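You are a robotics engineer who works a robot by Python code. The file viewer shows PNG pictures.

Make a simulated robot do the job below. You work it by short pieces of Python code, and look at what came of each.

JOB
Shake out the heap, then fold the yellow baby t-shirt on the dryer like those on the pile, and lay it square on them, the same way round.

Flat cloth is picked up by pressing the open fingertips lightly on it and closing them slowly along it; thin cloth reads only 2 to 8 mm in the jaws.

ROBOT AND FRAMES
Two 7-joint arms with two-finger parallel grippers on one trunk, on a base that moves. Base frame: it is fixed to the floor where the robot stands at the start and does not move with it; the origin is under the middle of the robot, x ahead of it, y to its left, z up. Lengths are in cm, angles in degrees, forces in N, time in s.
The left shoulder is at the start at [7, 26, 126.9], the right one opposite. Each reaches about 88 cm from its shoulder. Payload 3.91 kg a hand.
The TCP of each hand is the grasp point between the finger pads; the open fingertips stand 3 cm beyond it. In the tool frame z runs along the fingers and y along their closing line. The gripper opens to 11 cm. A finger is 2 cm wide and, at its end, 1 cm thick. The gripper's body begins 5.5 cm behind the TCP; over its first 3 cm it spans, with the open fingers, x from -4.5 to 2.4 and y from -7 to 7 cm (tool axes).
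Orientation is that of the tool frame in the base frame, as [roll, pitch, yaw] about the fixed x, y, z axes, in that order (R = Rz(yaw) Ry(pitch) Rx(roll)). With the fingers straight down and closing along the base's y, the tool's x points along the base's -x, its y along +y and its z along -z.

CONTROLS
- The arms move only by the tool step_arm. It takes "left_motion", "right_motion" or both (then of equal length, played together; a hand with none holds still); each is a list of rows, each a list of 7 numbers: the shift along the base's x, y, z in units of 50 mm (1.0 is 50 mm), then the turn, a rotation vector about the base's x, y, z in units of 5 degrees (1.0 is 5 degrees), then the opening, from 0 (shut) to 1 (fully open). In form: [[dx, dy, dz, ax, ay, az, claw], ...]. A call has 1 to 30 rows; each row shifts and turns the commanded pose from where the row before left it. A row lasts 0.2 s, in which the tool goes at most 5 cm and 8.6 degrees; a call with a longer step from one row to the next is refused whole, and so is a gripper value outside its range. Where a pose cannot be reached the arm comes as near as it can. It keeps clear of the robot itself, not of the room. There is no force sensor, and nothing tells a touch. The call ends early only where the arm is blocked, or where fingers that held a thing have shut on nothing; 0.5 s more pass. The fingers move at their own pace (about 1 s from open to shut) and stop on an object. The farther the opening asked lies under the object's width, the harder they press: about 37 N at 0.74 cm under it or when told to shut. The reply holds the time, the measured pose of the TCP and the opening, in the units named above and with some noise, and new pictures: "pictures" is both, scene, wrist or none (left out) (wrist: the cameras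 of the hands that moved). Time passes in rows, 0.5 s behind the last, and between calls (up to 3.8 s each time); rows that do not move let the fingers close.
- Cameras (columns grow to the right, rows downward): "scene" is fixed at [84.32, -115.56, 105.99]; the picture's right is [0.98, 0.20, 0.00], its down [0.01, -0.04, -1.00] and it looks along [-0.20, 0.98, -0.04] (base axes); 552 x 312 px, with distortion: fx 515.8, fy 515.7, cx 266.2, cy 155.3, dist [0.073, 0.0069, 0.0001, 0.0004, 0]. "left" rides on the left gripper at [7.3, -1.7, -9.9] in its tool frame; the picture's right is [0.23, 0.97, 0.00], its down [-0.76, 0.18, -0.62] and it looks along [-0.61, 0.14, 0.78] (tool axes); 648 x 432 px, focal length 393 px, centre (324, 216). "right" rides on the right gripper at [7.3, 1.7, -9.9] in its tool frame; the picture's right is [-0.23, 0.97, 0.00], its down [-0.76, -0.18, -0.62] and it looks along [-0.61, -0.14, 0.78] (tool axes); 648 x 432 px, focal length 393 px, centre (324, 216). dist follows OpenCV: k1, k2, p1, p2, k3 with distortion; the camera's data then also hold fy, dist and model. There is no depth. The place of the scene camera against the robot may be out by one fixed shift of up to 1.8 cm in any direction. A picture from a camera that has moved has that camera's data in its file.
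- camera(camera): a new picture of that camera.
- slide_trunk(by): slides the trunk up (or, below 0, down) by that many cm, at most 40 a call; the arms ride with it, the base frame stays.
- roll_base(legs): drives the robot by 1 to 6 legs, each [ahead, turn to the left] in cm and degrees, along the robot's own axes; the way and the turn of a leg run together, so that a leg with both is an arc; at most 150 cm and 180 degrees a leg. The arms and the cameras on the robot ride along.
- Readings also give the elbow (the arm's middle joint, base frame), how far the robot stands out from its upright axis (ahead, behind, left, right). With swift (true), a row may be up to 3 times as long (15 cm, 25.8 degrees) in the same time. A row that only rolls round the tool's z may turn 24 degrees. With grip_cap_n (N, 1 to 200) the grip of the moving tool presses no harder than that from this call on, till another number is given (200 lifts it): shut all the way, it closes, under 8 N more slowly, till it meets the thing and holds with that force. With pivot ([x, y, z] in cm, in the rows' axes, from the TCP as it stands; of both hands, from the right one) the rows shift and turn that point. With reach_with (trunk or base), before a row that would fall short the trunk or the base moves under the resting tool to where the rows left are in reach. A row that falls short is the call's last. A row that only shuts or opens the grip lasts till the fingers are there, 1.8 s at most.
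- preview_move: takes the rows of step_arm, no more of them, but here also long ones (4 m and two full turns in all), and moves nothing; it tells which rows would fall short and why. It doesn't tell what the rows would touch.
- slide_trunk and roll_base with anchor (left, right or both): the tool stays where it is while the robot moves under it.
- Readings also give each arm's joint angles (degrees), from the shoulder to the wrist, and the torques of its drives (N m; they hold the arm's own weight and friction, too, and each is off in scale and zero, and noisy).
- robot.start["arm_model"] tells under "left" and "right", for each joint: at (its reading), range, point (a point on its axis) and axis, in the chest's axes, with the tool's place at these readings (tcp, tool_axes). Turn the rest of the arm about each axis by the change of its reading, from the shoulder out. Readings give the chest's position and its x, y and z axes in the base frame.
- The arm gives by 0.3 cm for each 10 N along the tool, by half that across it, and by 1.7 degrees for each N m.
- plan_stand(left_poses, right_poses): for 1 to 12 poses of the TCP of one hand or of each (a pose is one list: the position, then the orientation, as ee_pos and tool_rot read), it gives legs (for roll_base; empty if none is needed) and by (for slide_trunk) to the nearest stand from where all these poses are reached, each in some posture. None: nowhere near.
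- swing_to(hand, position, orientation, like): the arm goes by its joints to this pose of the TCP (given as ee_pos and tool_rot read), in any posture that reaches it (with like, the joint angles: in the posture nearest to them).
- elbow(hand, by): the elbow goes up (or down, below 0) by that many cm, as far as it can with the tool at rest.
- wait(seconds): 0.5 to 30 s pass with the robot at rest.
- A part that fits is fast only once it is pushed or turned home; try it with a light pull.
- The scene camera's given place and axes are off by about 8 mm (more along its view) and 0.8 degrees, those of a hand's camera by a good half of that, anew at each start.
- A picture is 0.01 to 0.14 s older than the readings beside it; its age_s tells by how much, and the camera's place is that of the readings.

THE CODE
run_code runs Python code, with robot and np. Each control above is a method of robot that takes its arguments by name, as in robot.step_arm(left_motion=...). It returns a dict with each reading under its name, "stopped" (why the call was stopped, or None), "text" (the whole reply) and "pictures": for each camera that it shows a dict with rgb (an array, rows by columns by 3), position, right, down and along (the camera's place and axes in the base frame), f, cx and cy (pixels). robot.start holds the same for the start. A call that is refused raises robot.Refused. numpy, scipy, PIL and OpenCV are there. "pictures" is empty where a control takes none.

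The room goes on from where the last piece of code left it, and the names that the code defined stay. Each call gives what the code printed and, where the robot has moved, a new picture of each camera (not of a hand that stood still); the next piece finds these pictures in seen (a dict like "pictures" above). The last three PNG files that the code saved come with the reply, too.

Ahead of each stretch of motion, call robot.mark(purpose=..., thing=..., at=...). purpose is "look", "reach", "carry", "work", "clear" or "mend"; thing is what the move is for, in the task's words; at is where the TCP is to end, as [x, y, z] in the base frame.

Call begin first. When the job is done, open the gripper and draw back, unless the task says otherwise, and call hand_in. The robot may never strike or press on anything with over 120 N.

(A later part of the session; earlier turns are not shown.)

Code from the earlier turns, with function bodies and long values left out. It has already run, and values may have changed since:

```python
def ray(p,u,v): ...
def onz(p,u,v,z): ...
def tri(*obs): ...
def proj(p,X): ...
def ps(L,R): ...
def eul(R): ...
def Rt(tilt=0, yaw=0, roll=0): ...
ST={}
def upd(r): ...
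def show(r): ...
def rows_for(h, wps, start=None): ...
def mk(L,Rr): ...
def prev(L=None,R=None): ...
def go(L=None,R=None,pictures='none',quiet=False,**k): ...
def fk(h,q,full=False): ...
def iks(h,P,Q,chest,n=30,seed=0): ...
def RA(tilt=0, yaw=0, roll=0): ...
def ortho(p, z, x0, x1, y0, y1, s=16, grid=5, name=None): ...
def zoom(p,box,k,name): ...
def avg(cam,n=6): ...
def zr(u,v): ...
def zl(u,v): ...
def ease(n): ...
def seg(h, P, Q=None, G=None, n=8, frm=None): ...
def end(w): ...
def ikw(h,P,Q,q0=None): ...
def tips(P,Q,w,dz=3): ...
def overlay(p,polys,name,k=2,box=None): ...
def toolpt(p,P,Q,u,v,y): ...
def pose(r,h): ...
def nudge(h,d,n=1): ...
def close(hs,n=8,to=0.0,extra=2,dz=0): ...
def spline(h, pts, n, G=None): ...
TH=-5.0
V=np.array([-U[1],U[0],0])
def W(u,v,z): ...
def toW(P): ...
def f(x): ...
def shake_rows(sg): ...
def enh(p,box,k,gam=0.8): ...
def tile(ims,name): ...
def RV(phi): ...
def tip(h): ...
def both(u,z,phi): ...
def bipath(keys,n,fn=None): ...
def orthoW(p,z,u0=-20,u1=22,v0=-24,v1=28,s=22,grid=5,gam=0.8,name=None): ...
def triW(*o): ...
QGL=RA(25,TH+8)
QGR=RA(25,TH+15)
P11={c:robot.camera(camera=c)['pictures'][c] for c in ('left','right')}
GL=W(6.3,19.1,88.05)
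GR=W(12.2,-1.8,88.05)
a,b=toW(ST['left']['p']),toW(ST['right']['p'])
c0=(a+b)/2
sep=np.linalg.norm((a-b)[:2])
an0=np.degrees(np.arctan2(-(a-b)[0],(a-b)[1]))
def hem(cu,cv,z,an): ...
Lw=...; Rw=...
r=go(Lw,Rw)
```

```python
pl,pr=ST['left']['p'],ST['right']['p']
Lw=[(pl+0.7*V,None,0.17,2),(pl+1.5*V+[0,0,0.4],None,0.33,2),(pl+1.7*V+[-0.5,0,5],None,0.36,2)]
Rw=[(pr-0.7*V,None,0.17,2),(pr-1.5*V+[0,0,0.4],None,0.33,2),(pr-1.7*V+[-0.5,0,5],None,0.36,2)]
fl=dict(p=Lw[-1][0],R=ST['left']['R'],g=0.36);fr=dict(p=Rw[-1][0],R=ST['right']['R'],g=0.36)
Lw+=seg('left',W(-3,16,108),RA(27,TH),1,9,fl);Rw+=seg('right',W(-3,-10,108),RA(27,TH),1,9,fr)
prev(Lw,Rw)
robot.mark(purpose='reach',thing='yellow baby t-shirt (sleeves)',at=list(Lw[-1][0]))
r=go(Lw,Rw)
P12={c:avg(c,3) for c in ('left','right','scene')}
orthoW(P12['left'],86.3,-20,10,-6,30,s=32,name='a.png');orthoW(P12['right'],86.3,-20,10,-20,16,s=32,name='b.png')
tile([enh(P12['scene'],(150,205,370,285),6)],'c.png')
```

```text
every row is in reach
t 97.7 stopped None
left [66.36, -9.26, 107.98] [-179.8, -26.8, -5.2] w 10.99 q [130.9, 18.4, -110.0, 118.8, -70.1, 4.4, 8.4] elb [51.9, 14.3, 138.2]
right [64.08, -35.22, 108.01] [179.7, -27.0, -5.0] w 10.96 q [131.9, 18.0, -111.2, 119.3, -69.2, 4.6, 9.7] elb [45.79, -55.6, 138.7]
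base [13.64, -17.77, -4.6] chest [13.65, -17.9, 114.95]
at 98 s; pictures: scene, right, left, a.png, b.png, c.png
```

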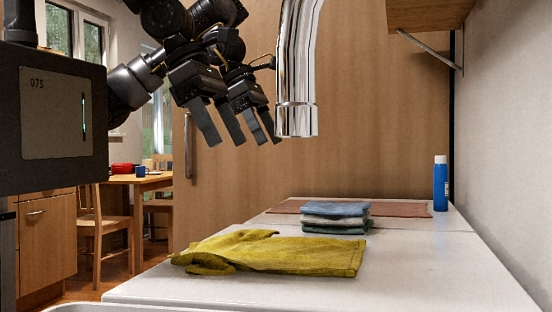

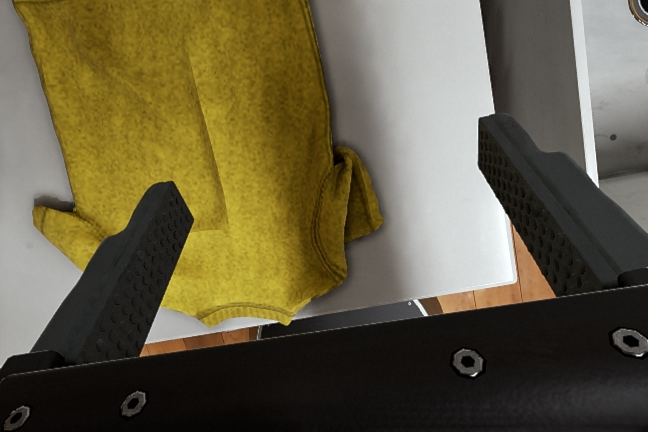

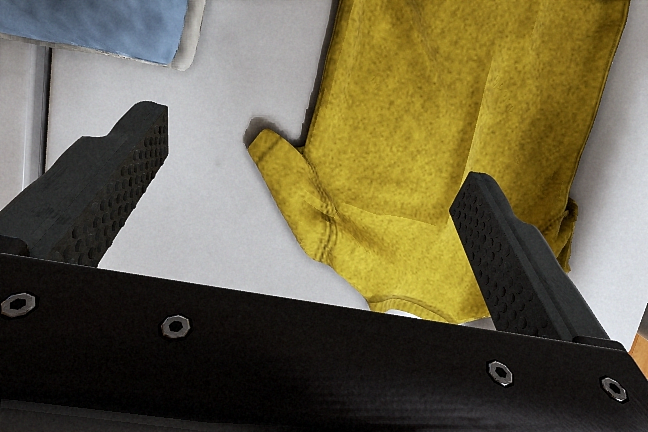

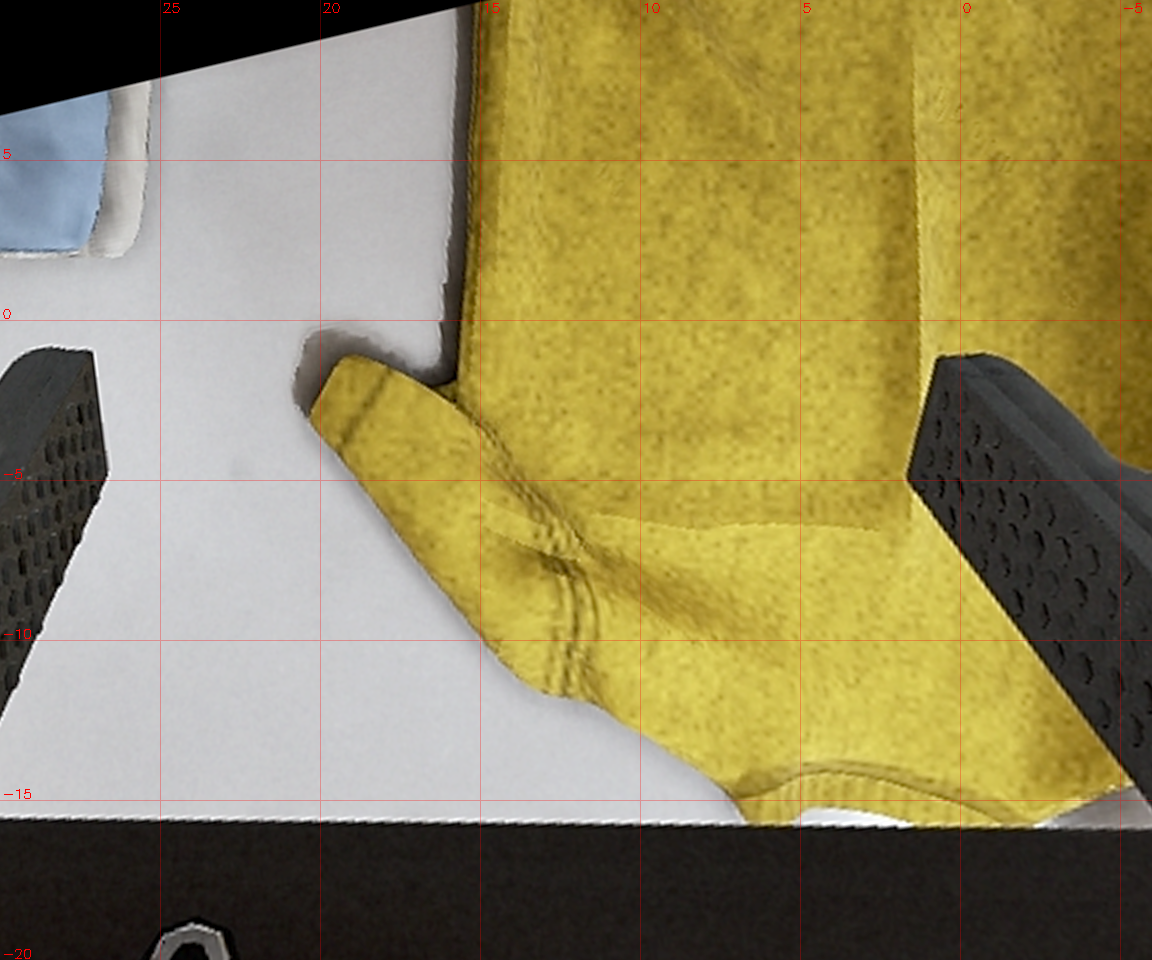

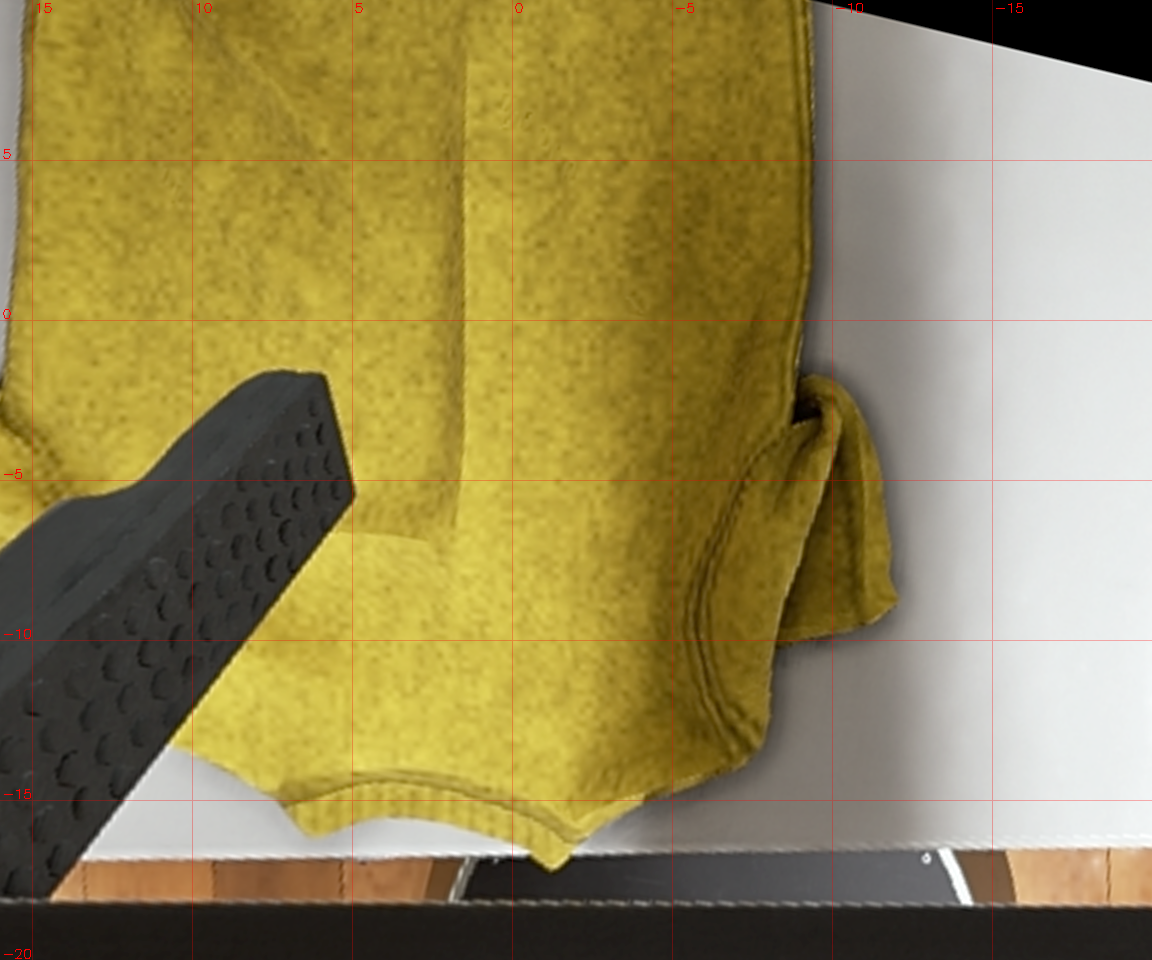

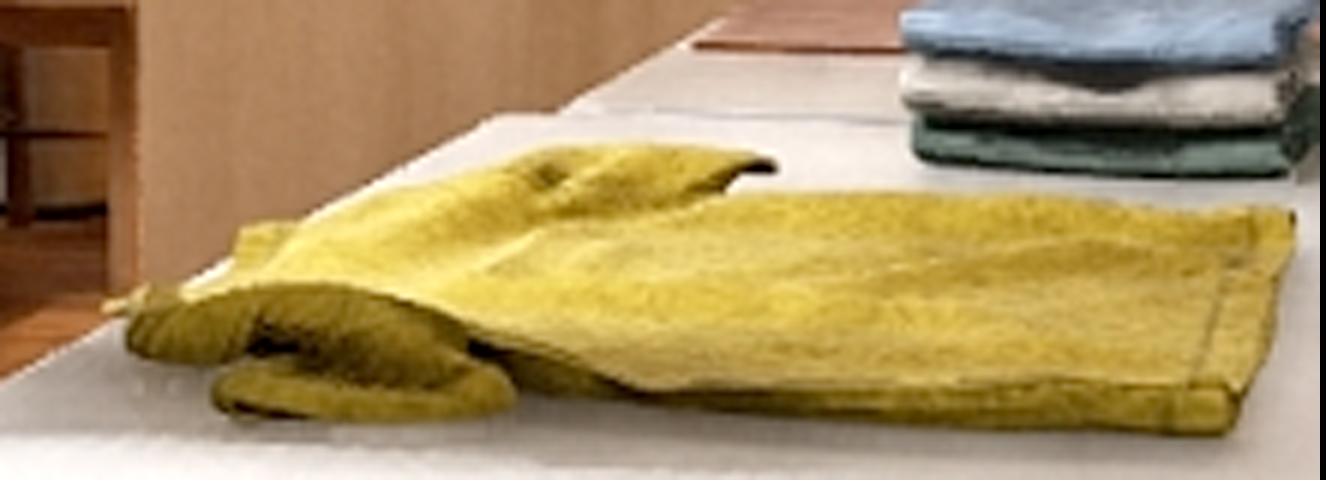

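```python
print(triW((P12['left'],247,149),(P12['right'],33,222)),triW((P12['left'],268,129),(P12['right'],40,206)))
def zc(t): return 85.13+3*np.cos(np.radians(t))+abs(np.sin(np.radians(t)))
GL=W(-5.7,17.9,zc(12)-0.2);QGL=RA(12,TH+39.5)
GR=W(-7.3,-11.7,zc(15)-0.2);QGR=RA(15,TH+8)
Lw=seg('left',GL+[0,0,6],QGL,0.32,8);Rw=seg('right',GR+[0,0,6],QGR,0.32,8)
prev(Lw,Rw)
robot.mark(purpose='reach',thing='yellow baby t-shirt (sleeves)',at=list(GL))
r=go(Lw,Rw,pictures='wrist')
P13=r['pictures']
overlay(P13['left'],tips(GL+[0,0,1.5],QGL,3.5,2.5),'a.png',2)
overlay(P13['right'],tips(GR+[0,0,0.6],QGR,3.5,2.5),'b.png',2)
```

```text
(array([-2.93, 20.32, 86.73]), [0.14, 0.14]) (array([-1.29, 18.91, 86.87]), [0.17, 0.17])
every row is in reach
t 99.8 stopped None
left [63.85, -7.13, 94.06] [-179.9, -12.2, 34.5] w 3.48 q [115.2, 14.1, -115.8, 114.7, -71.8, 6.2, 46.0] elb [57.6, 11.1, 129.6]
right [59.74, -36.53, 94.05] [-180.0, -15.0, 2.9] w 3.54 q [116.6, 20.6, -116.7, 125.3, -63.4, -3.9, 3.8] elb [50.6, -57.8, 130.0]
base [13.64, -17.77, -4.6] chest [13.67, -17.89, 114.9]
at 100 s; pictures: scene, right, left, a.png, b.png
```

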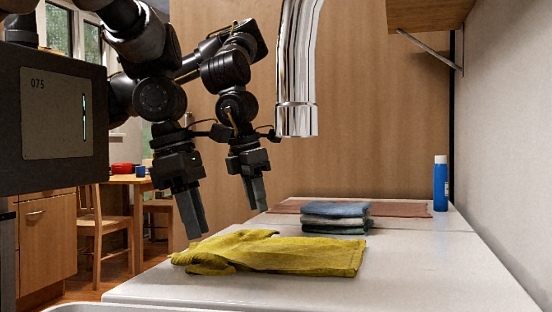

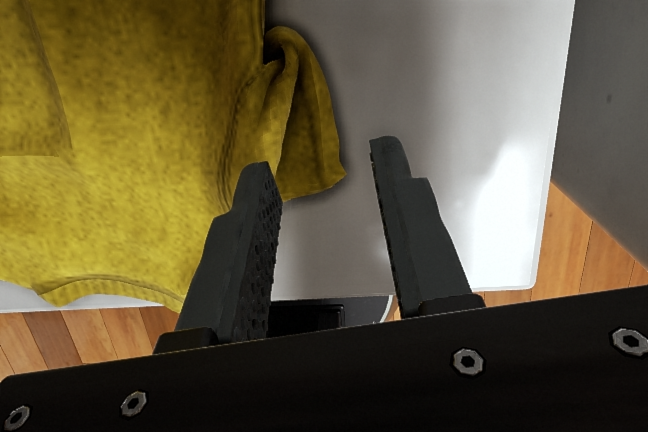

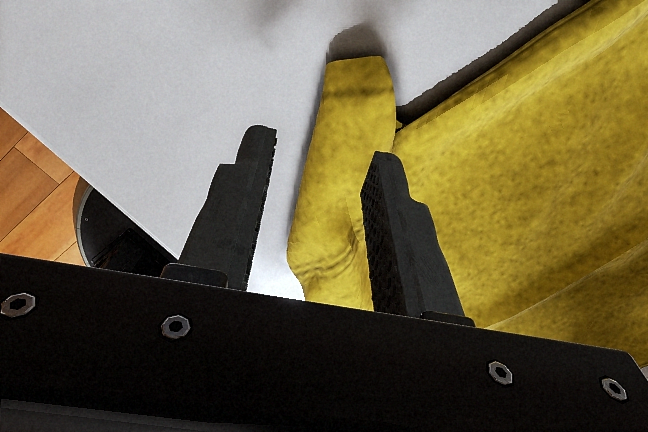

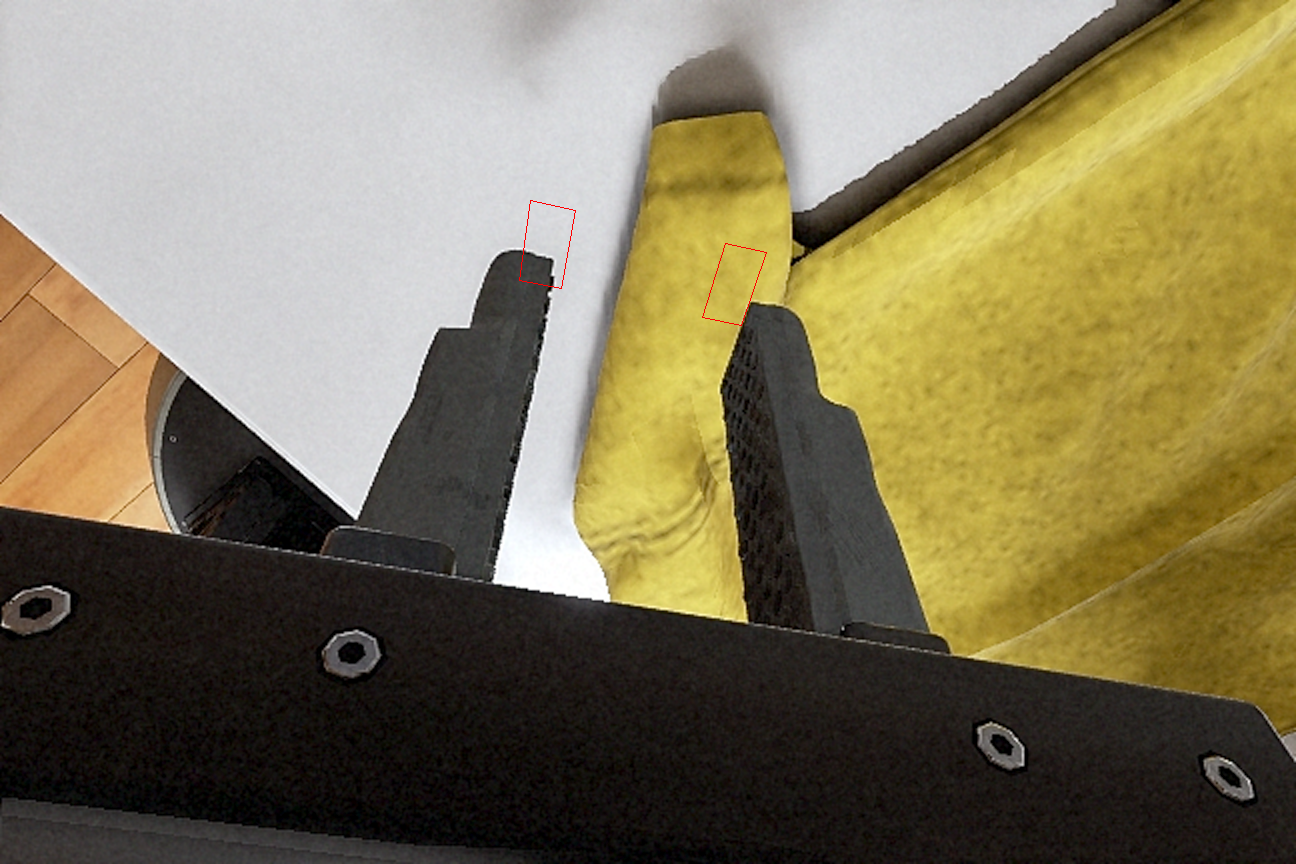

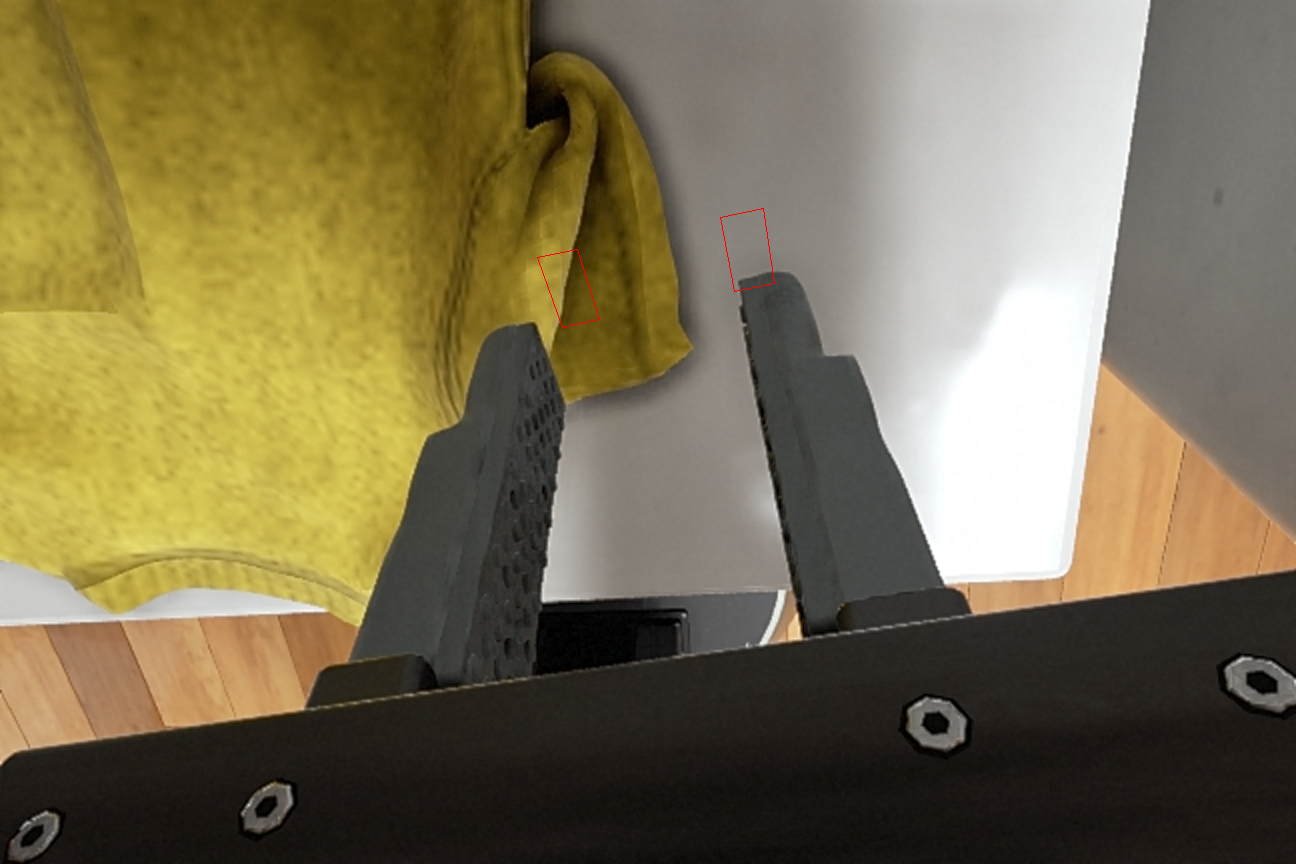

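```python
GL=W(-5.9,18.15,zc(12)-0.1);GR=W(-7.2,-11.9,zc(15)-0.2)
robot.mark(purpose='reach',thing='yellow baby t-shirt (sleeves)',at=list(GL))
r=go(seg('left',GL,QGL,None,6),seg('right',GR,QGR,None,6),quiet=True);print(r['left_ee_pos'],r['right_ee_pos'],GL,GR)
robot.mark(purpose='work',thing='yellow baby t-shirt (sleeves)',at=list(GL))
r=close(['left','right'],n=7)
```

```text
[63.68, -6.96, 88.43] [59.72, -36.68, 88.27] [63.70432801 -6.90484735 88.17235449] [ 59.79024484 -36.72719556  88.08659652]
left [63.67, -6.98, 88.44] 0.22 [10.25, 1.31, 2.68, -1.51, -0.2, 0.42, 0.18]
right [59.7, -36.73, 88.27] 0.22 [16.99, 1.26, 5.11, -0.76, -0.07, 0.05, -0.12]
None
at 106 s; pictures: scene, right, left
```

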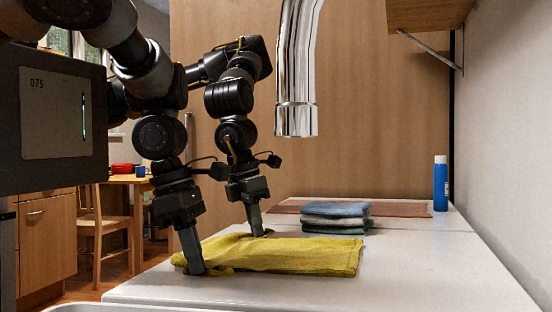

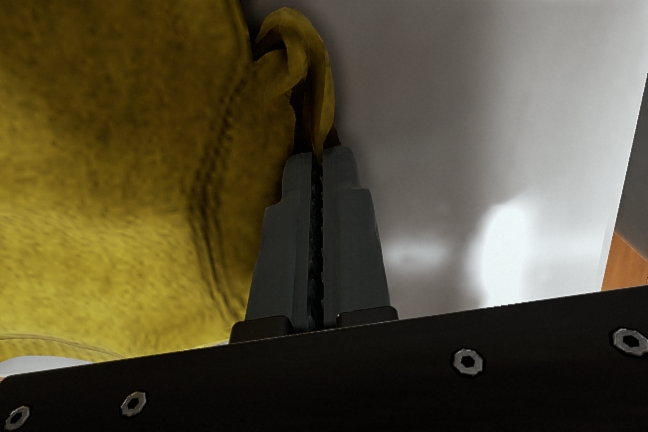

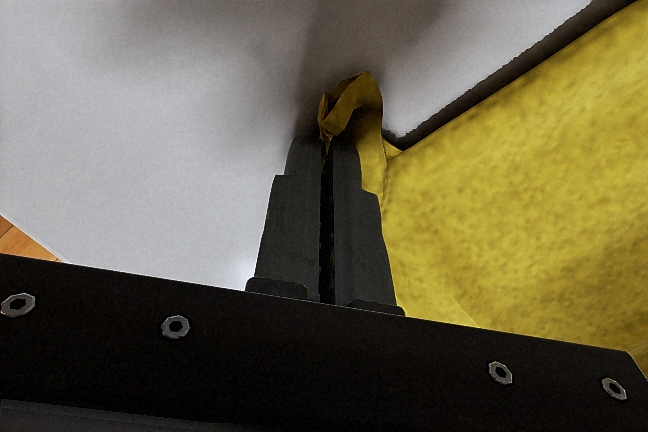

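```python
Lw=spline('left',[(W(-7.3,18.8,91.8),RA(12,TH+45)),(W(-10.3,19.8,91.5),RA(12,TH+57))],10)
Rw=spline('right',[(W(-7.2,-13,90.8),RA(15,TH+14)),(W(-7.0,-15.3,90.3),RA(15,TH+25))],10)
robot.mark(purpose='work',thing='yellow baby t-shirt (spread the sleeves)',at=list(Lw[-1][0]))
r=go(Lw,Rw);print(toW(ST['left']['p']),toW(ST['right']['p']))
tile([enh(robot.camera(camera='scene')['pictures']['scene'],(150,205,370,295),6)],'c.png')
```

```text
t 108.3 stopped None
left [59.48, -4.85, 91.18] [-180.0, -11.6, 51.7] w 0.22 q [115.0, 14.0, -120.3, 123.3, -68.4, 4.3, 70.4] elb [57.7, 11.1, 129.3]
right [59.82, -40.12, 90.2] [-179.7, -14.9, 20.2] w 0.22 q [111.5, 29.5, -119.9, 125.0, -58.0, -8.7, -23.5] elb [49.4, -63.3, 126.1]
base [13.64, -17.77, -4.6] chest [13.66, -17.9, 114.91]
[-10.28734492  19.82885359  91.18      ] [ -6.87465567 -15.27730046  90.2       ]
at 108 s; pictures: scene, right, left, c.png
```

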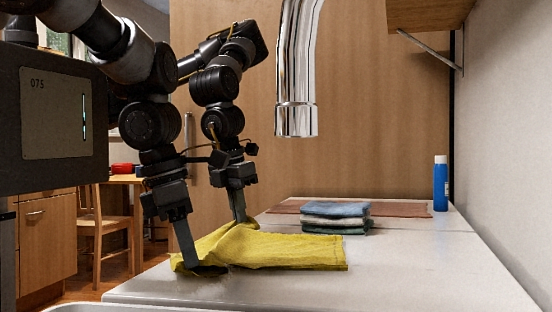

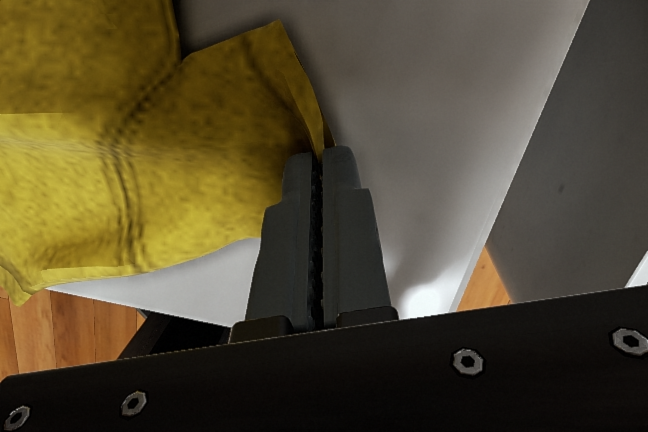

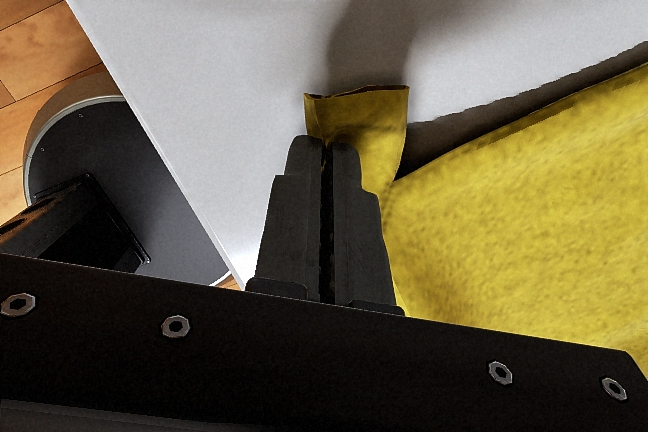

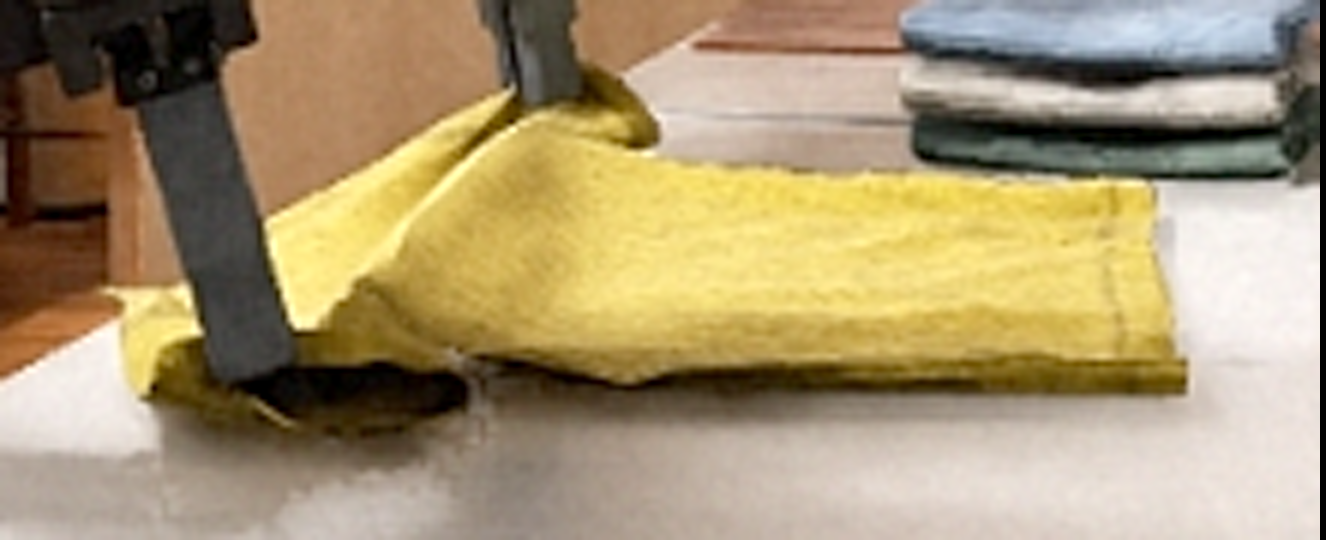

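```python
P14={c:avg(c,3) for c in ('left','right','scene')}
tile([enh(P14['left'],(270,50,470,230),5,0.6)],'a.png')
tile([enh(P14['scene'],(200,205,290,255),12,0.8)],'b.png')
tile([orthoW(P14['left'],86.0,-20,12,8,30,s=25),orthoW(P14['right'],86.3,-20,12,-20,6,s=25)],'c.png')
```

```text
at 108 s; pictures: a.png, b.png, c.png
```

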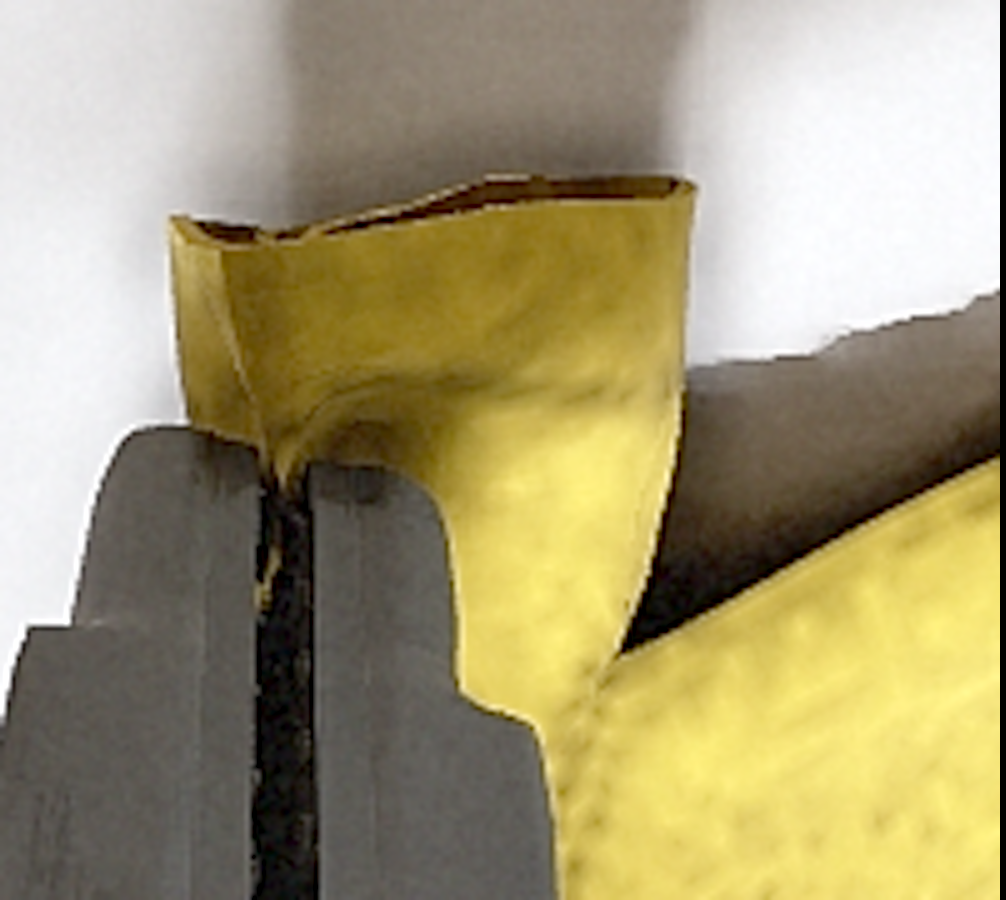

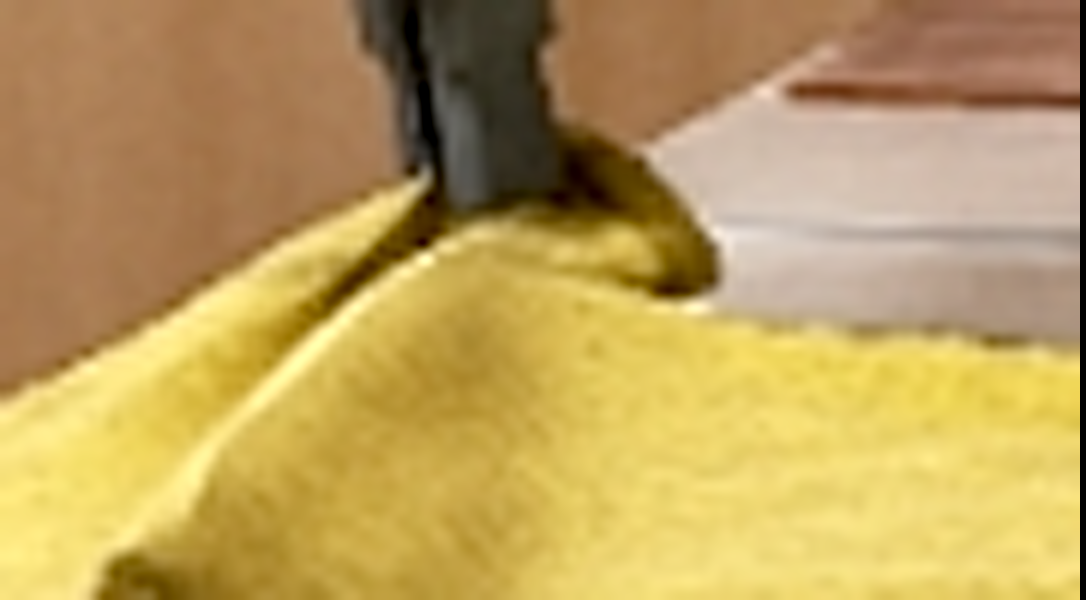

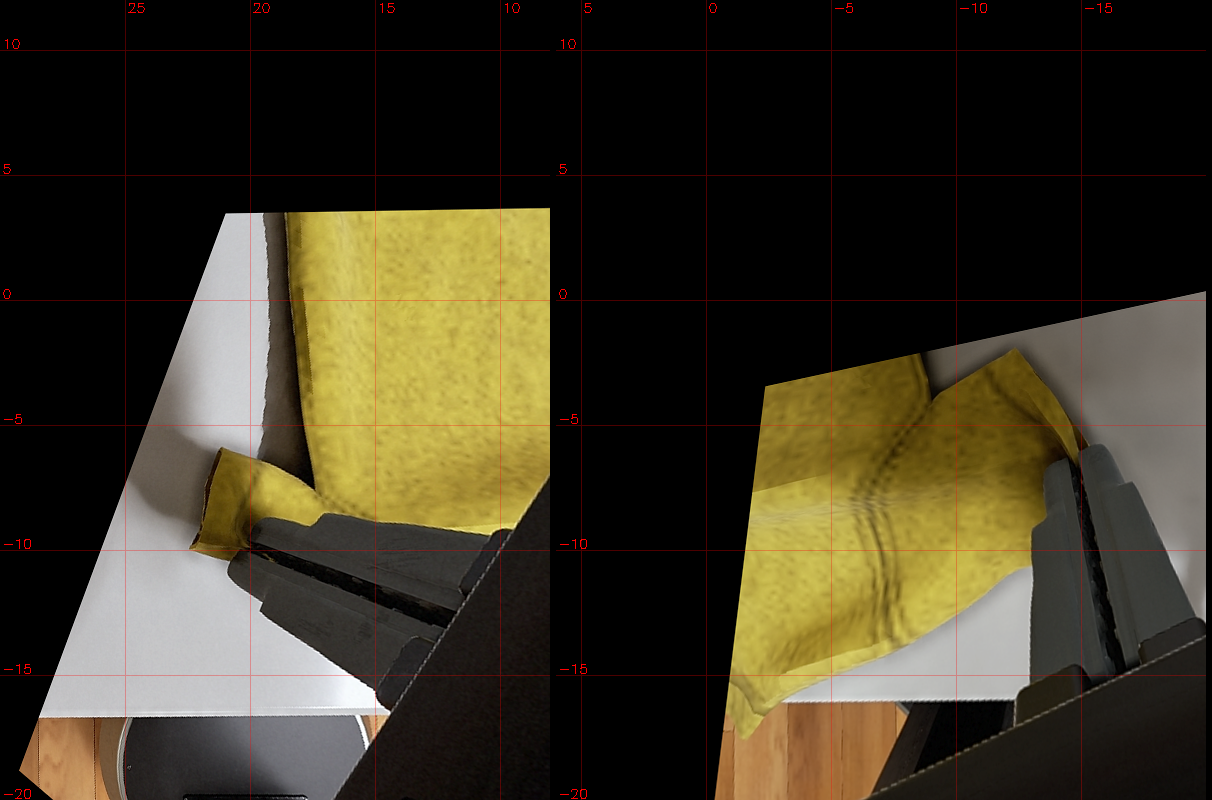

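```python
Lw=seg('left',W(-10.0,17.6,96.5),RA(12,TH+52),None,7)
robot.mark(purpose='work',thing='yellow baby t-shirt (free the left sleeve)',at=list(Lw[-1][0]))
r=go(Lw);print(toW(ST['left']['p']),toW(ST['right']['p']))
P15={c:avg(c,2) for c in ('left','scene')}
tile([enh(P15['scene'],(160,170,360,290),6)],'c.png')
tile([enh(P15['left'],(220,30,470,250),4,0.6)],'a.png')
```

```text
t 110.1 stopped None
left [59.54, -7.1, 96.57] [-179.9, -12.0, 47.4] w 0.22 q [121.0, 12.4, -115.6, 122.3, -70.3, 11.9, 66.8] elb [56.0, 10.1, 133.1]
right [59.81, -40.14, 90.21] [-179.8, -14.9, 20.1] w 0.22 q [111.6, 29.5, -119.9, 125.0, -58.1, -8.7, -23.4] elb [49.4, -63.3, 126.1]
base [13.64, -17.77, -4.6] chest [13.64, -17.92, 114.91]
[-10.03147281  17.59264486  96.57      ] [ -6.8828745  -15.29809591  90.21      ]
at 110 s; pictures: scene, left, c.png, a.png
```

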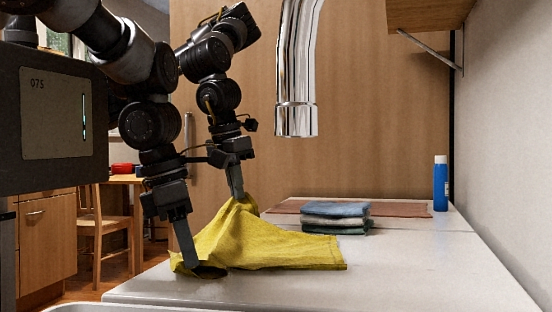

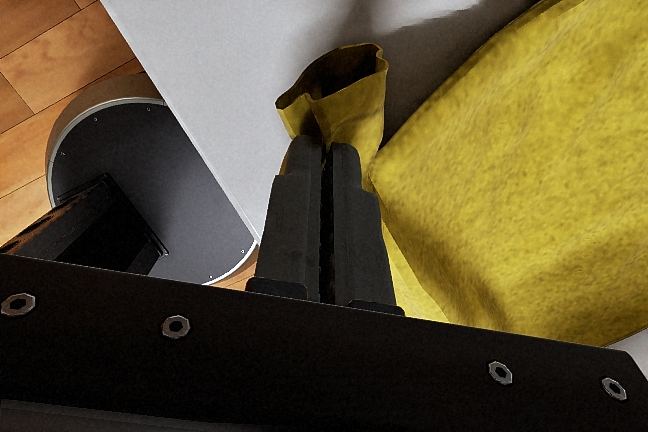

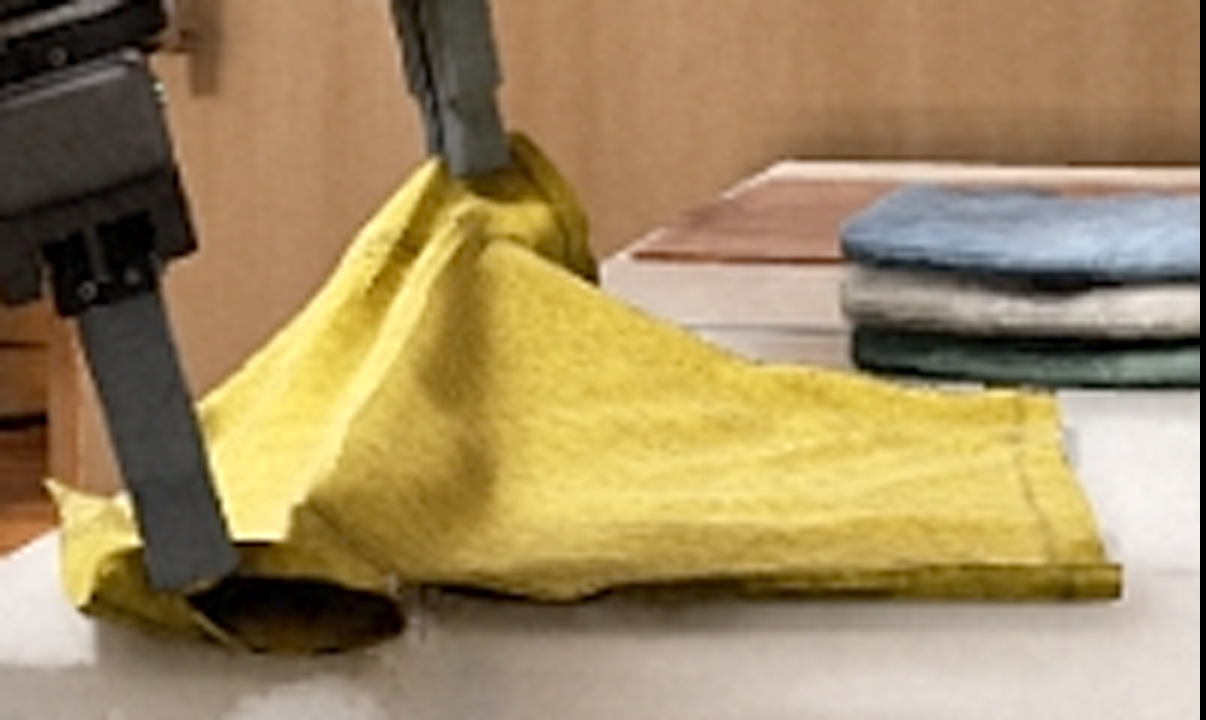

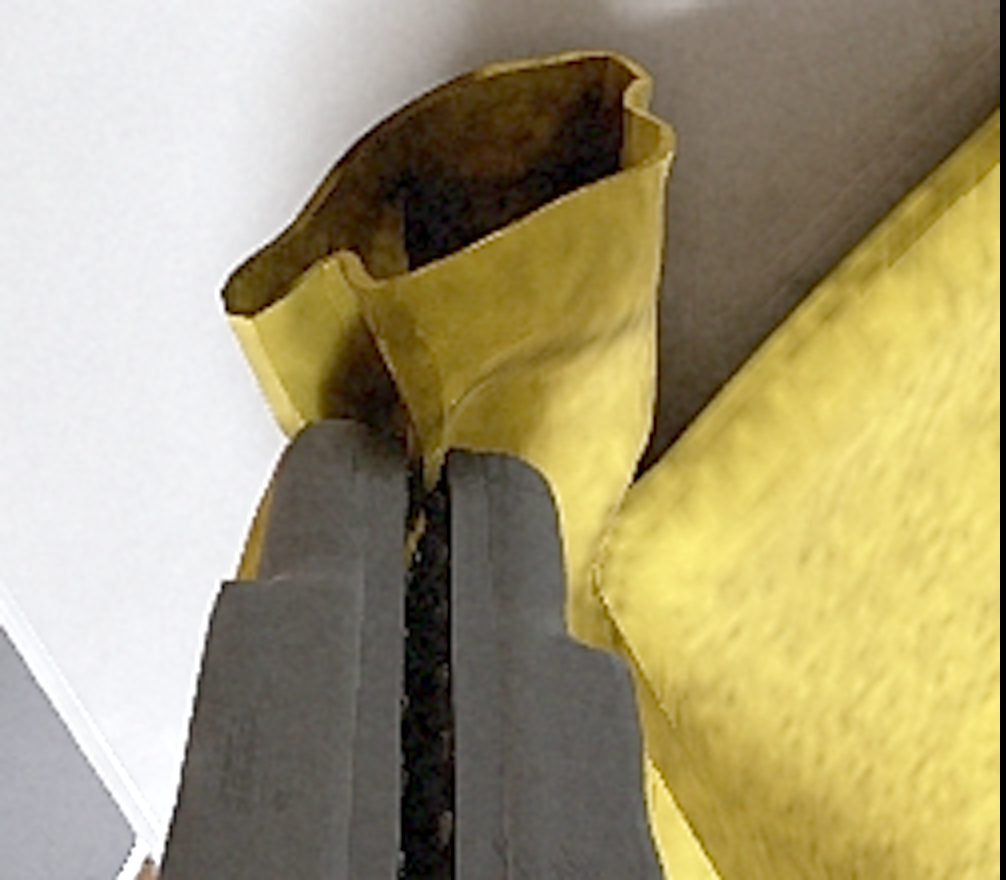

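```python
Lw=spline('left',[(W(-9.5,19.3,92.5),RA(12,TH+52)),(W(-7.6,19.8,89.0),RA(12,TH+50))],9)
Rw=seg('right',W(-6.7,-15.3,88.9),None,None,9)
robot.mark(purpose='work',thing='yellow baby t-shirt (spread the sleeves)',at=list(Lw[-1][0]))
r=go(Lw,Rw,quiet=True)
pl,pr=ST['left']['p'],ST['right']['p']
Lw=[(None,None,0.14,2),(pl+[0,0,0.5],None,0.27,2),(pl+[0,0,5],None,0.3,2)]
Rw=[(pr-0.5*V,None,0.14,2),(pr-1.0*V+[0,0,0.5],None,0.27,2),(pr-1.0*V+[0,0,5],None,0.3,2)]
fl=dict(p=Lw[-1][0],R=ST['left']['R'],g=0.3);fr=dict(p=Rw[-1][0],R=ST['right']['R'],g=0.3)
Lw+=seg('left',W(3,21,111),RA(36,TH),1,11,fl);Rw+=seg('right',W(-3,-2,111),RA(28,TH),1,11,fr)
prev(Lw,Rw)
robot.mark(purpose='reach',thing='yellow baby t-shirt (left side)',at=list(Lw[-1][0]))
r=go(Lw,Rw)
P16={c:avg(c,3) for c in ('left','right','scene')}
orthoW(P16['left'],86.0,-20,20,-18,30,s=24,name='a.png');orthoW(P16['right'],86.0,-20,20,-18,30,s=24,name='b.png')
tile([enh(P16['scene'],(150,205,370,295),6)],'c.png')
```

```text
every row is in reach
t 116.4 stopped None
left [72.82, -4.85, 110.98] [-179.9, -35.9, -5.4] w 10.99 q [133.9, 24.0, -117.2, 113.5, -64.9, -2.5, -3.4] elb [50.4, 18.1, 138.7]
right [64.82, -27.18, 111.03] [179.8, -27.8, -4.7] w 10.99 q [133.9, 6.8, -107.6, 109.5, -70.2, 9.9, 12.0] elb [46.2, -48.2, 140.5]
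base [13.64, -17.77, -4.6] chest [13.65, -17.86, 114.93]
at 116 s; pictures: scene, right, left, a.png, b.png, c.png
```

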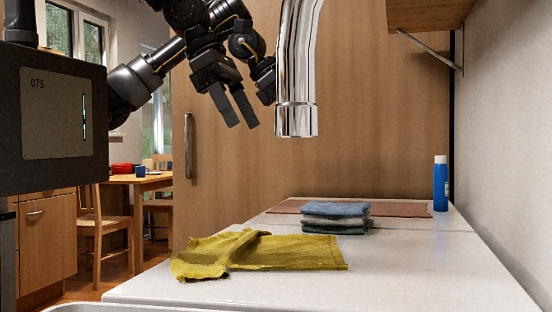

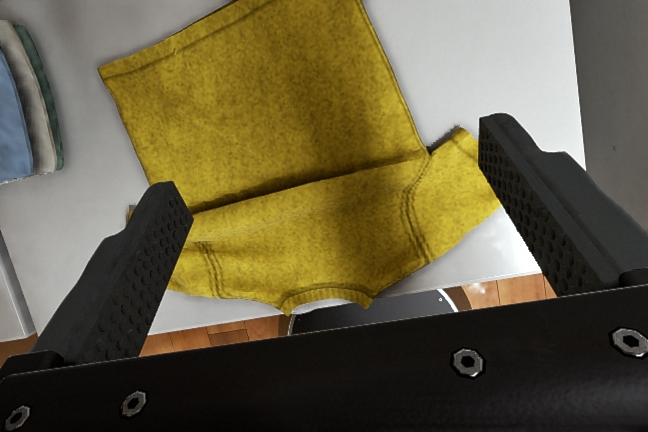

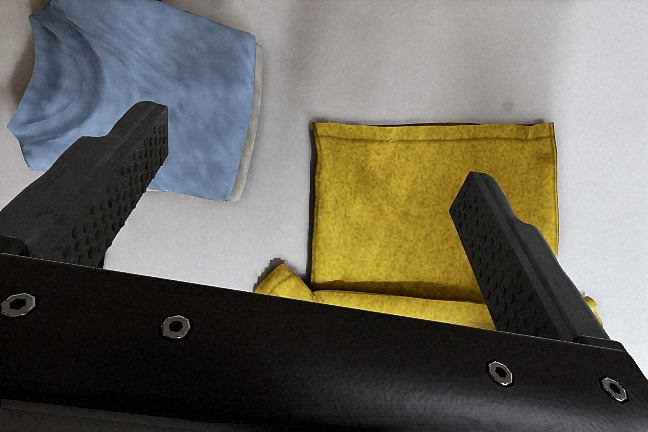

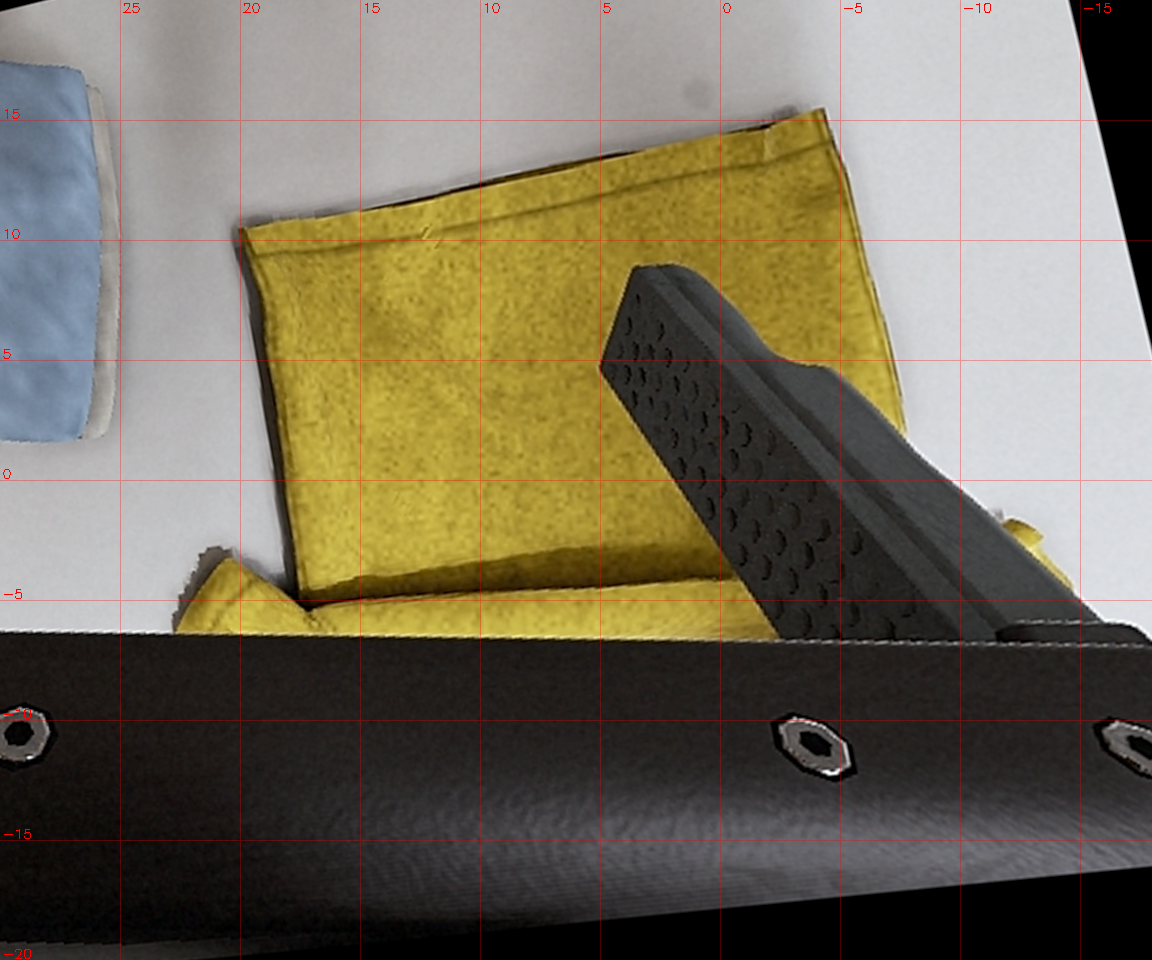

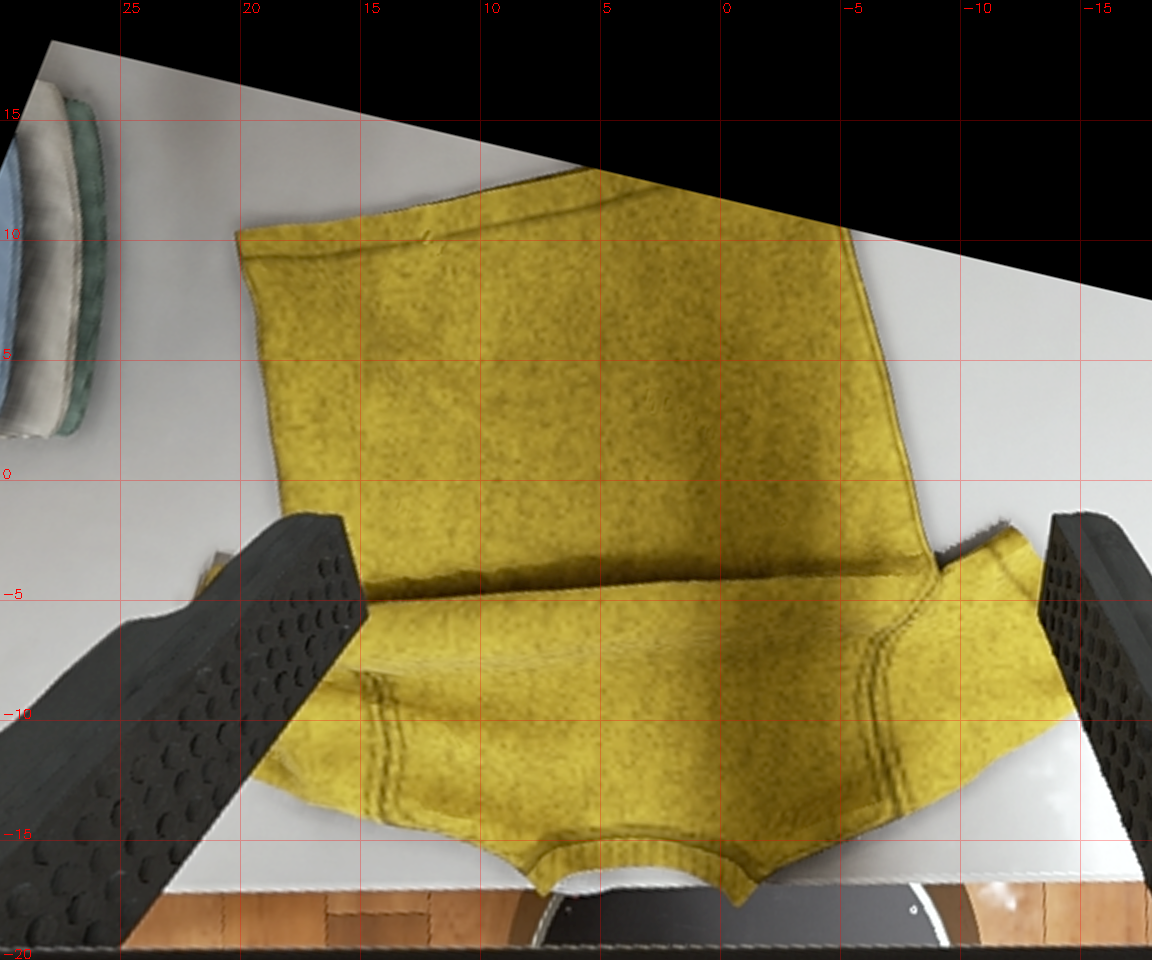

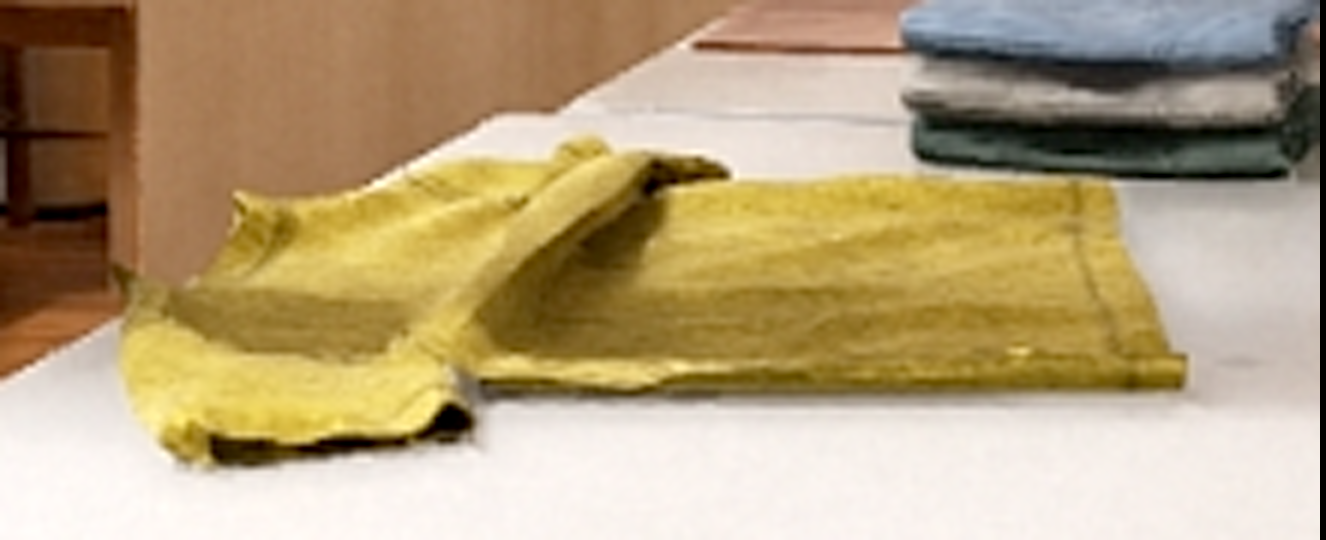

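```python
print(triW((P16['left'],313,123),(P16['right'],98,68)))
GL=W(8.2,18.9,88.05);GR=W(13.0,-4.1,88.05);QGL=RA(25,TH+10);QGR=RA(25,TH+13)
Lw=seg('left',GL+[-1,0,6],QGL,0.41,8);Rw=seg('right',GR+[-1,0,6],QGR,0.41,8)
robot.mark(purpose='reach',thing='yellow baby t-shirt (hem corners)',at=list(GL))
r=go(Lw,Rw,pictures='wrist');P17=r['pictures']
overlay(P17['left'],tips(GL+[0,0,0.8],QGL,4.5,2.5),'a.png',2,(150,0,500,300))
overlay(P17['right'],tips(GR+[0,0,0.8],QGR,4.5,2.5),'b.png',2,(150,0,500,300))
```

```text
(array([10.3 , 19.96, 86.17]), [0.04, 0.04])
t 118.5 stopped None
left [76.84, -7.33, 94.03] [179.7, -25.4, 5.2] w 4.48 q [114.1, 14.2, -124.1, 97.6, -59.9, -5.7, 1.4] elb [58.0, 11.3, 128.6]
right [79.64, -30.72, 94.04] [-179.8, -25.2, 7.7] w 4.48 q [110.4, 6.7, -122.8, 81.4, -51.2, 1.8, -25.1] elb [54.3, -49.2, 126.5]
base [13.64, -17.77, -4.6] chest [13.66, -17.89, 114.91]
at 119 s; pictures: scene, right, left, a.png, b.png
```

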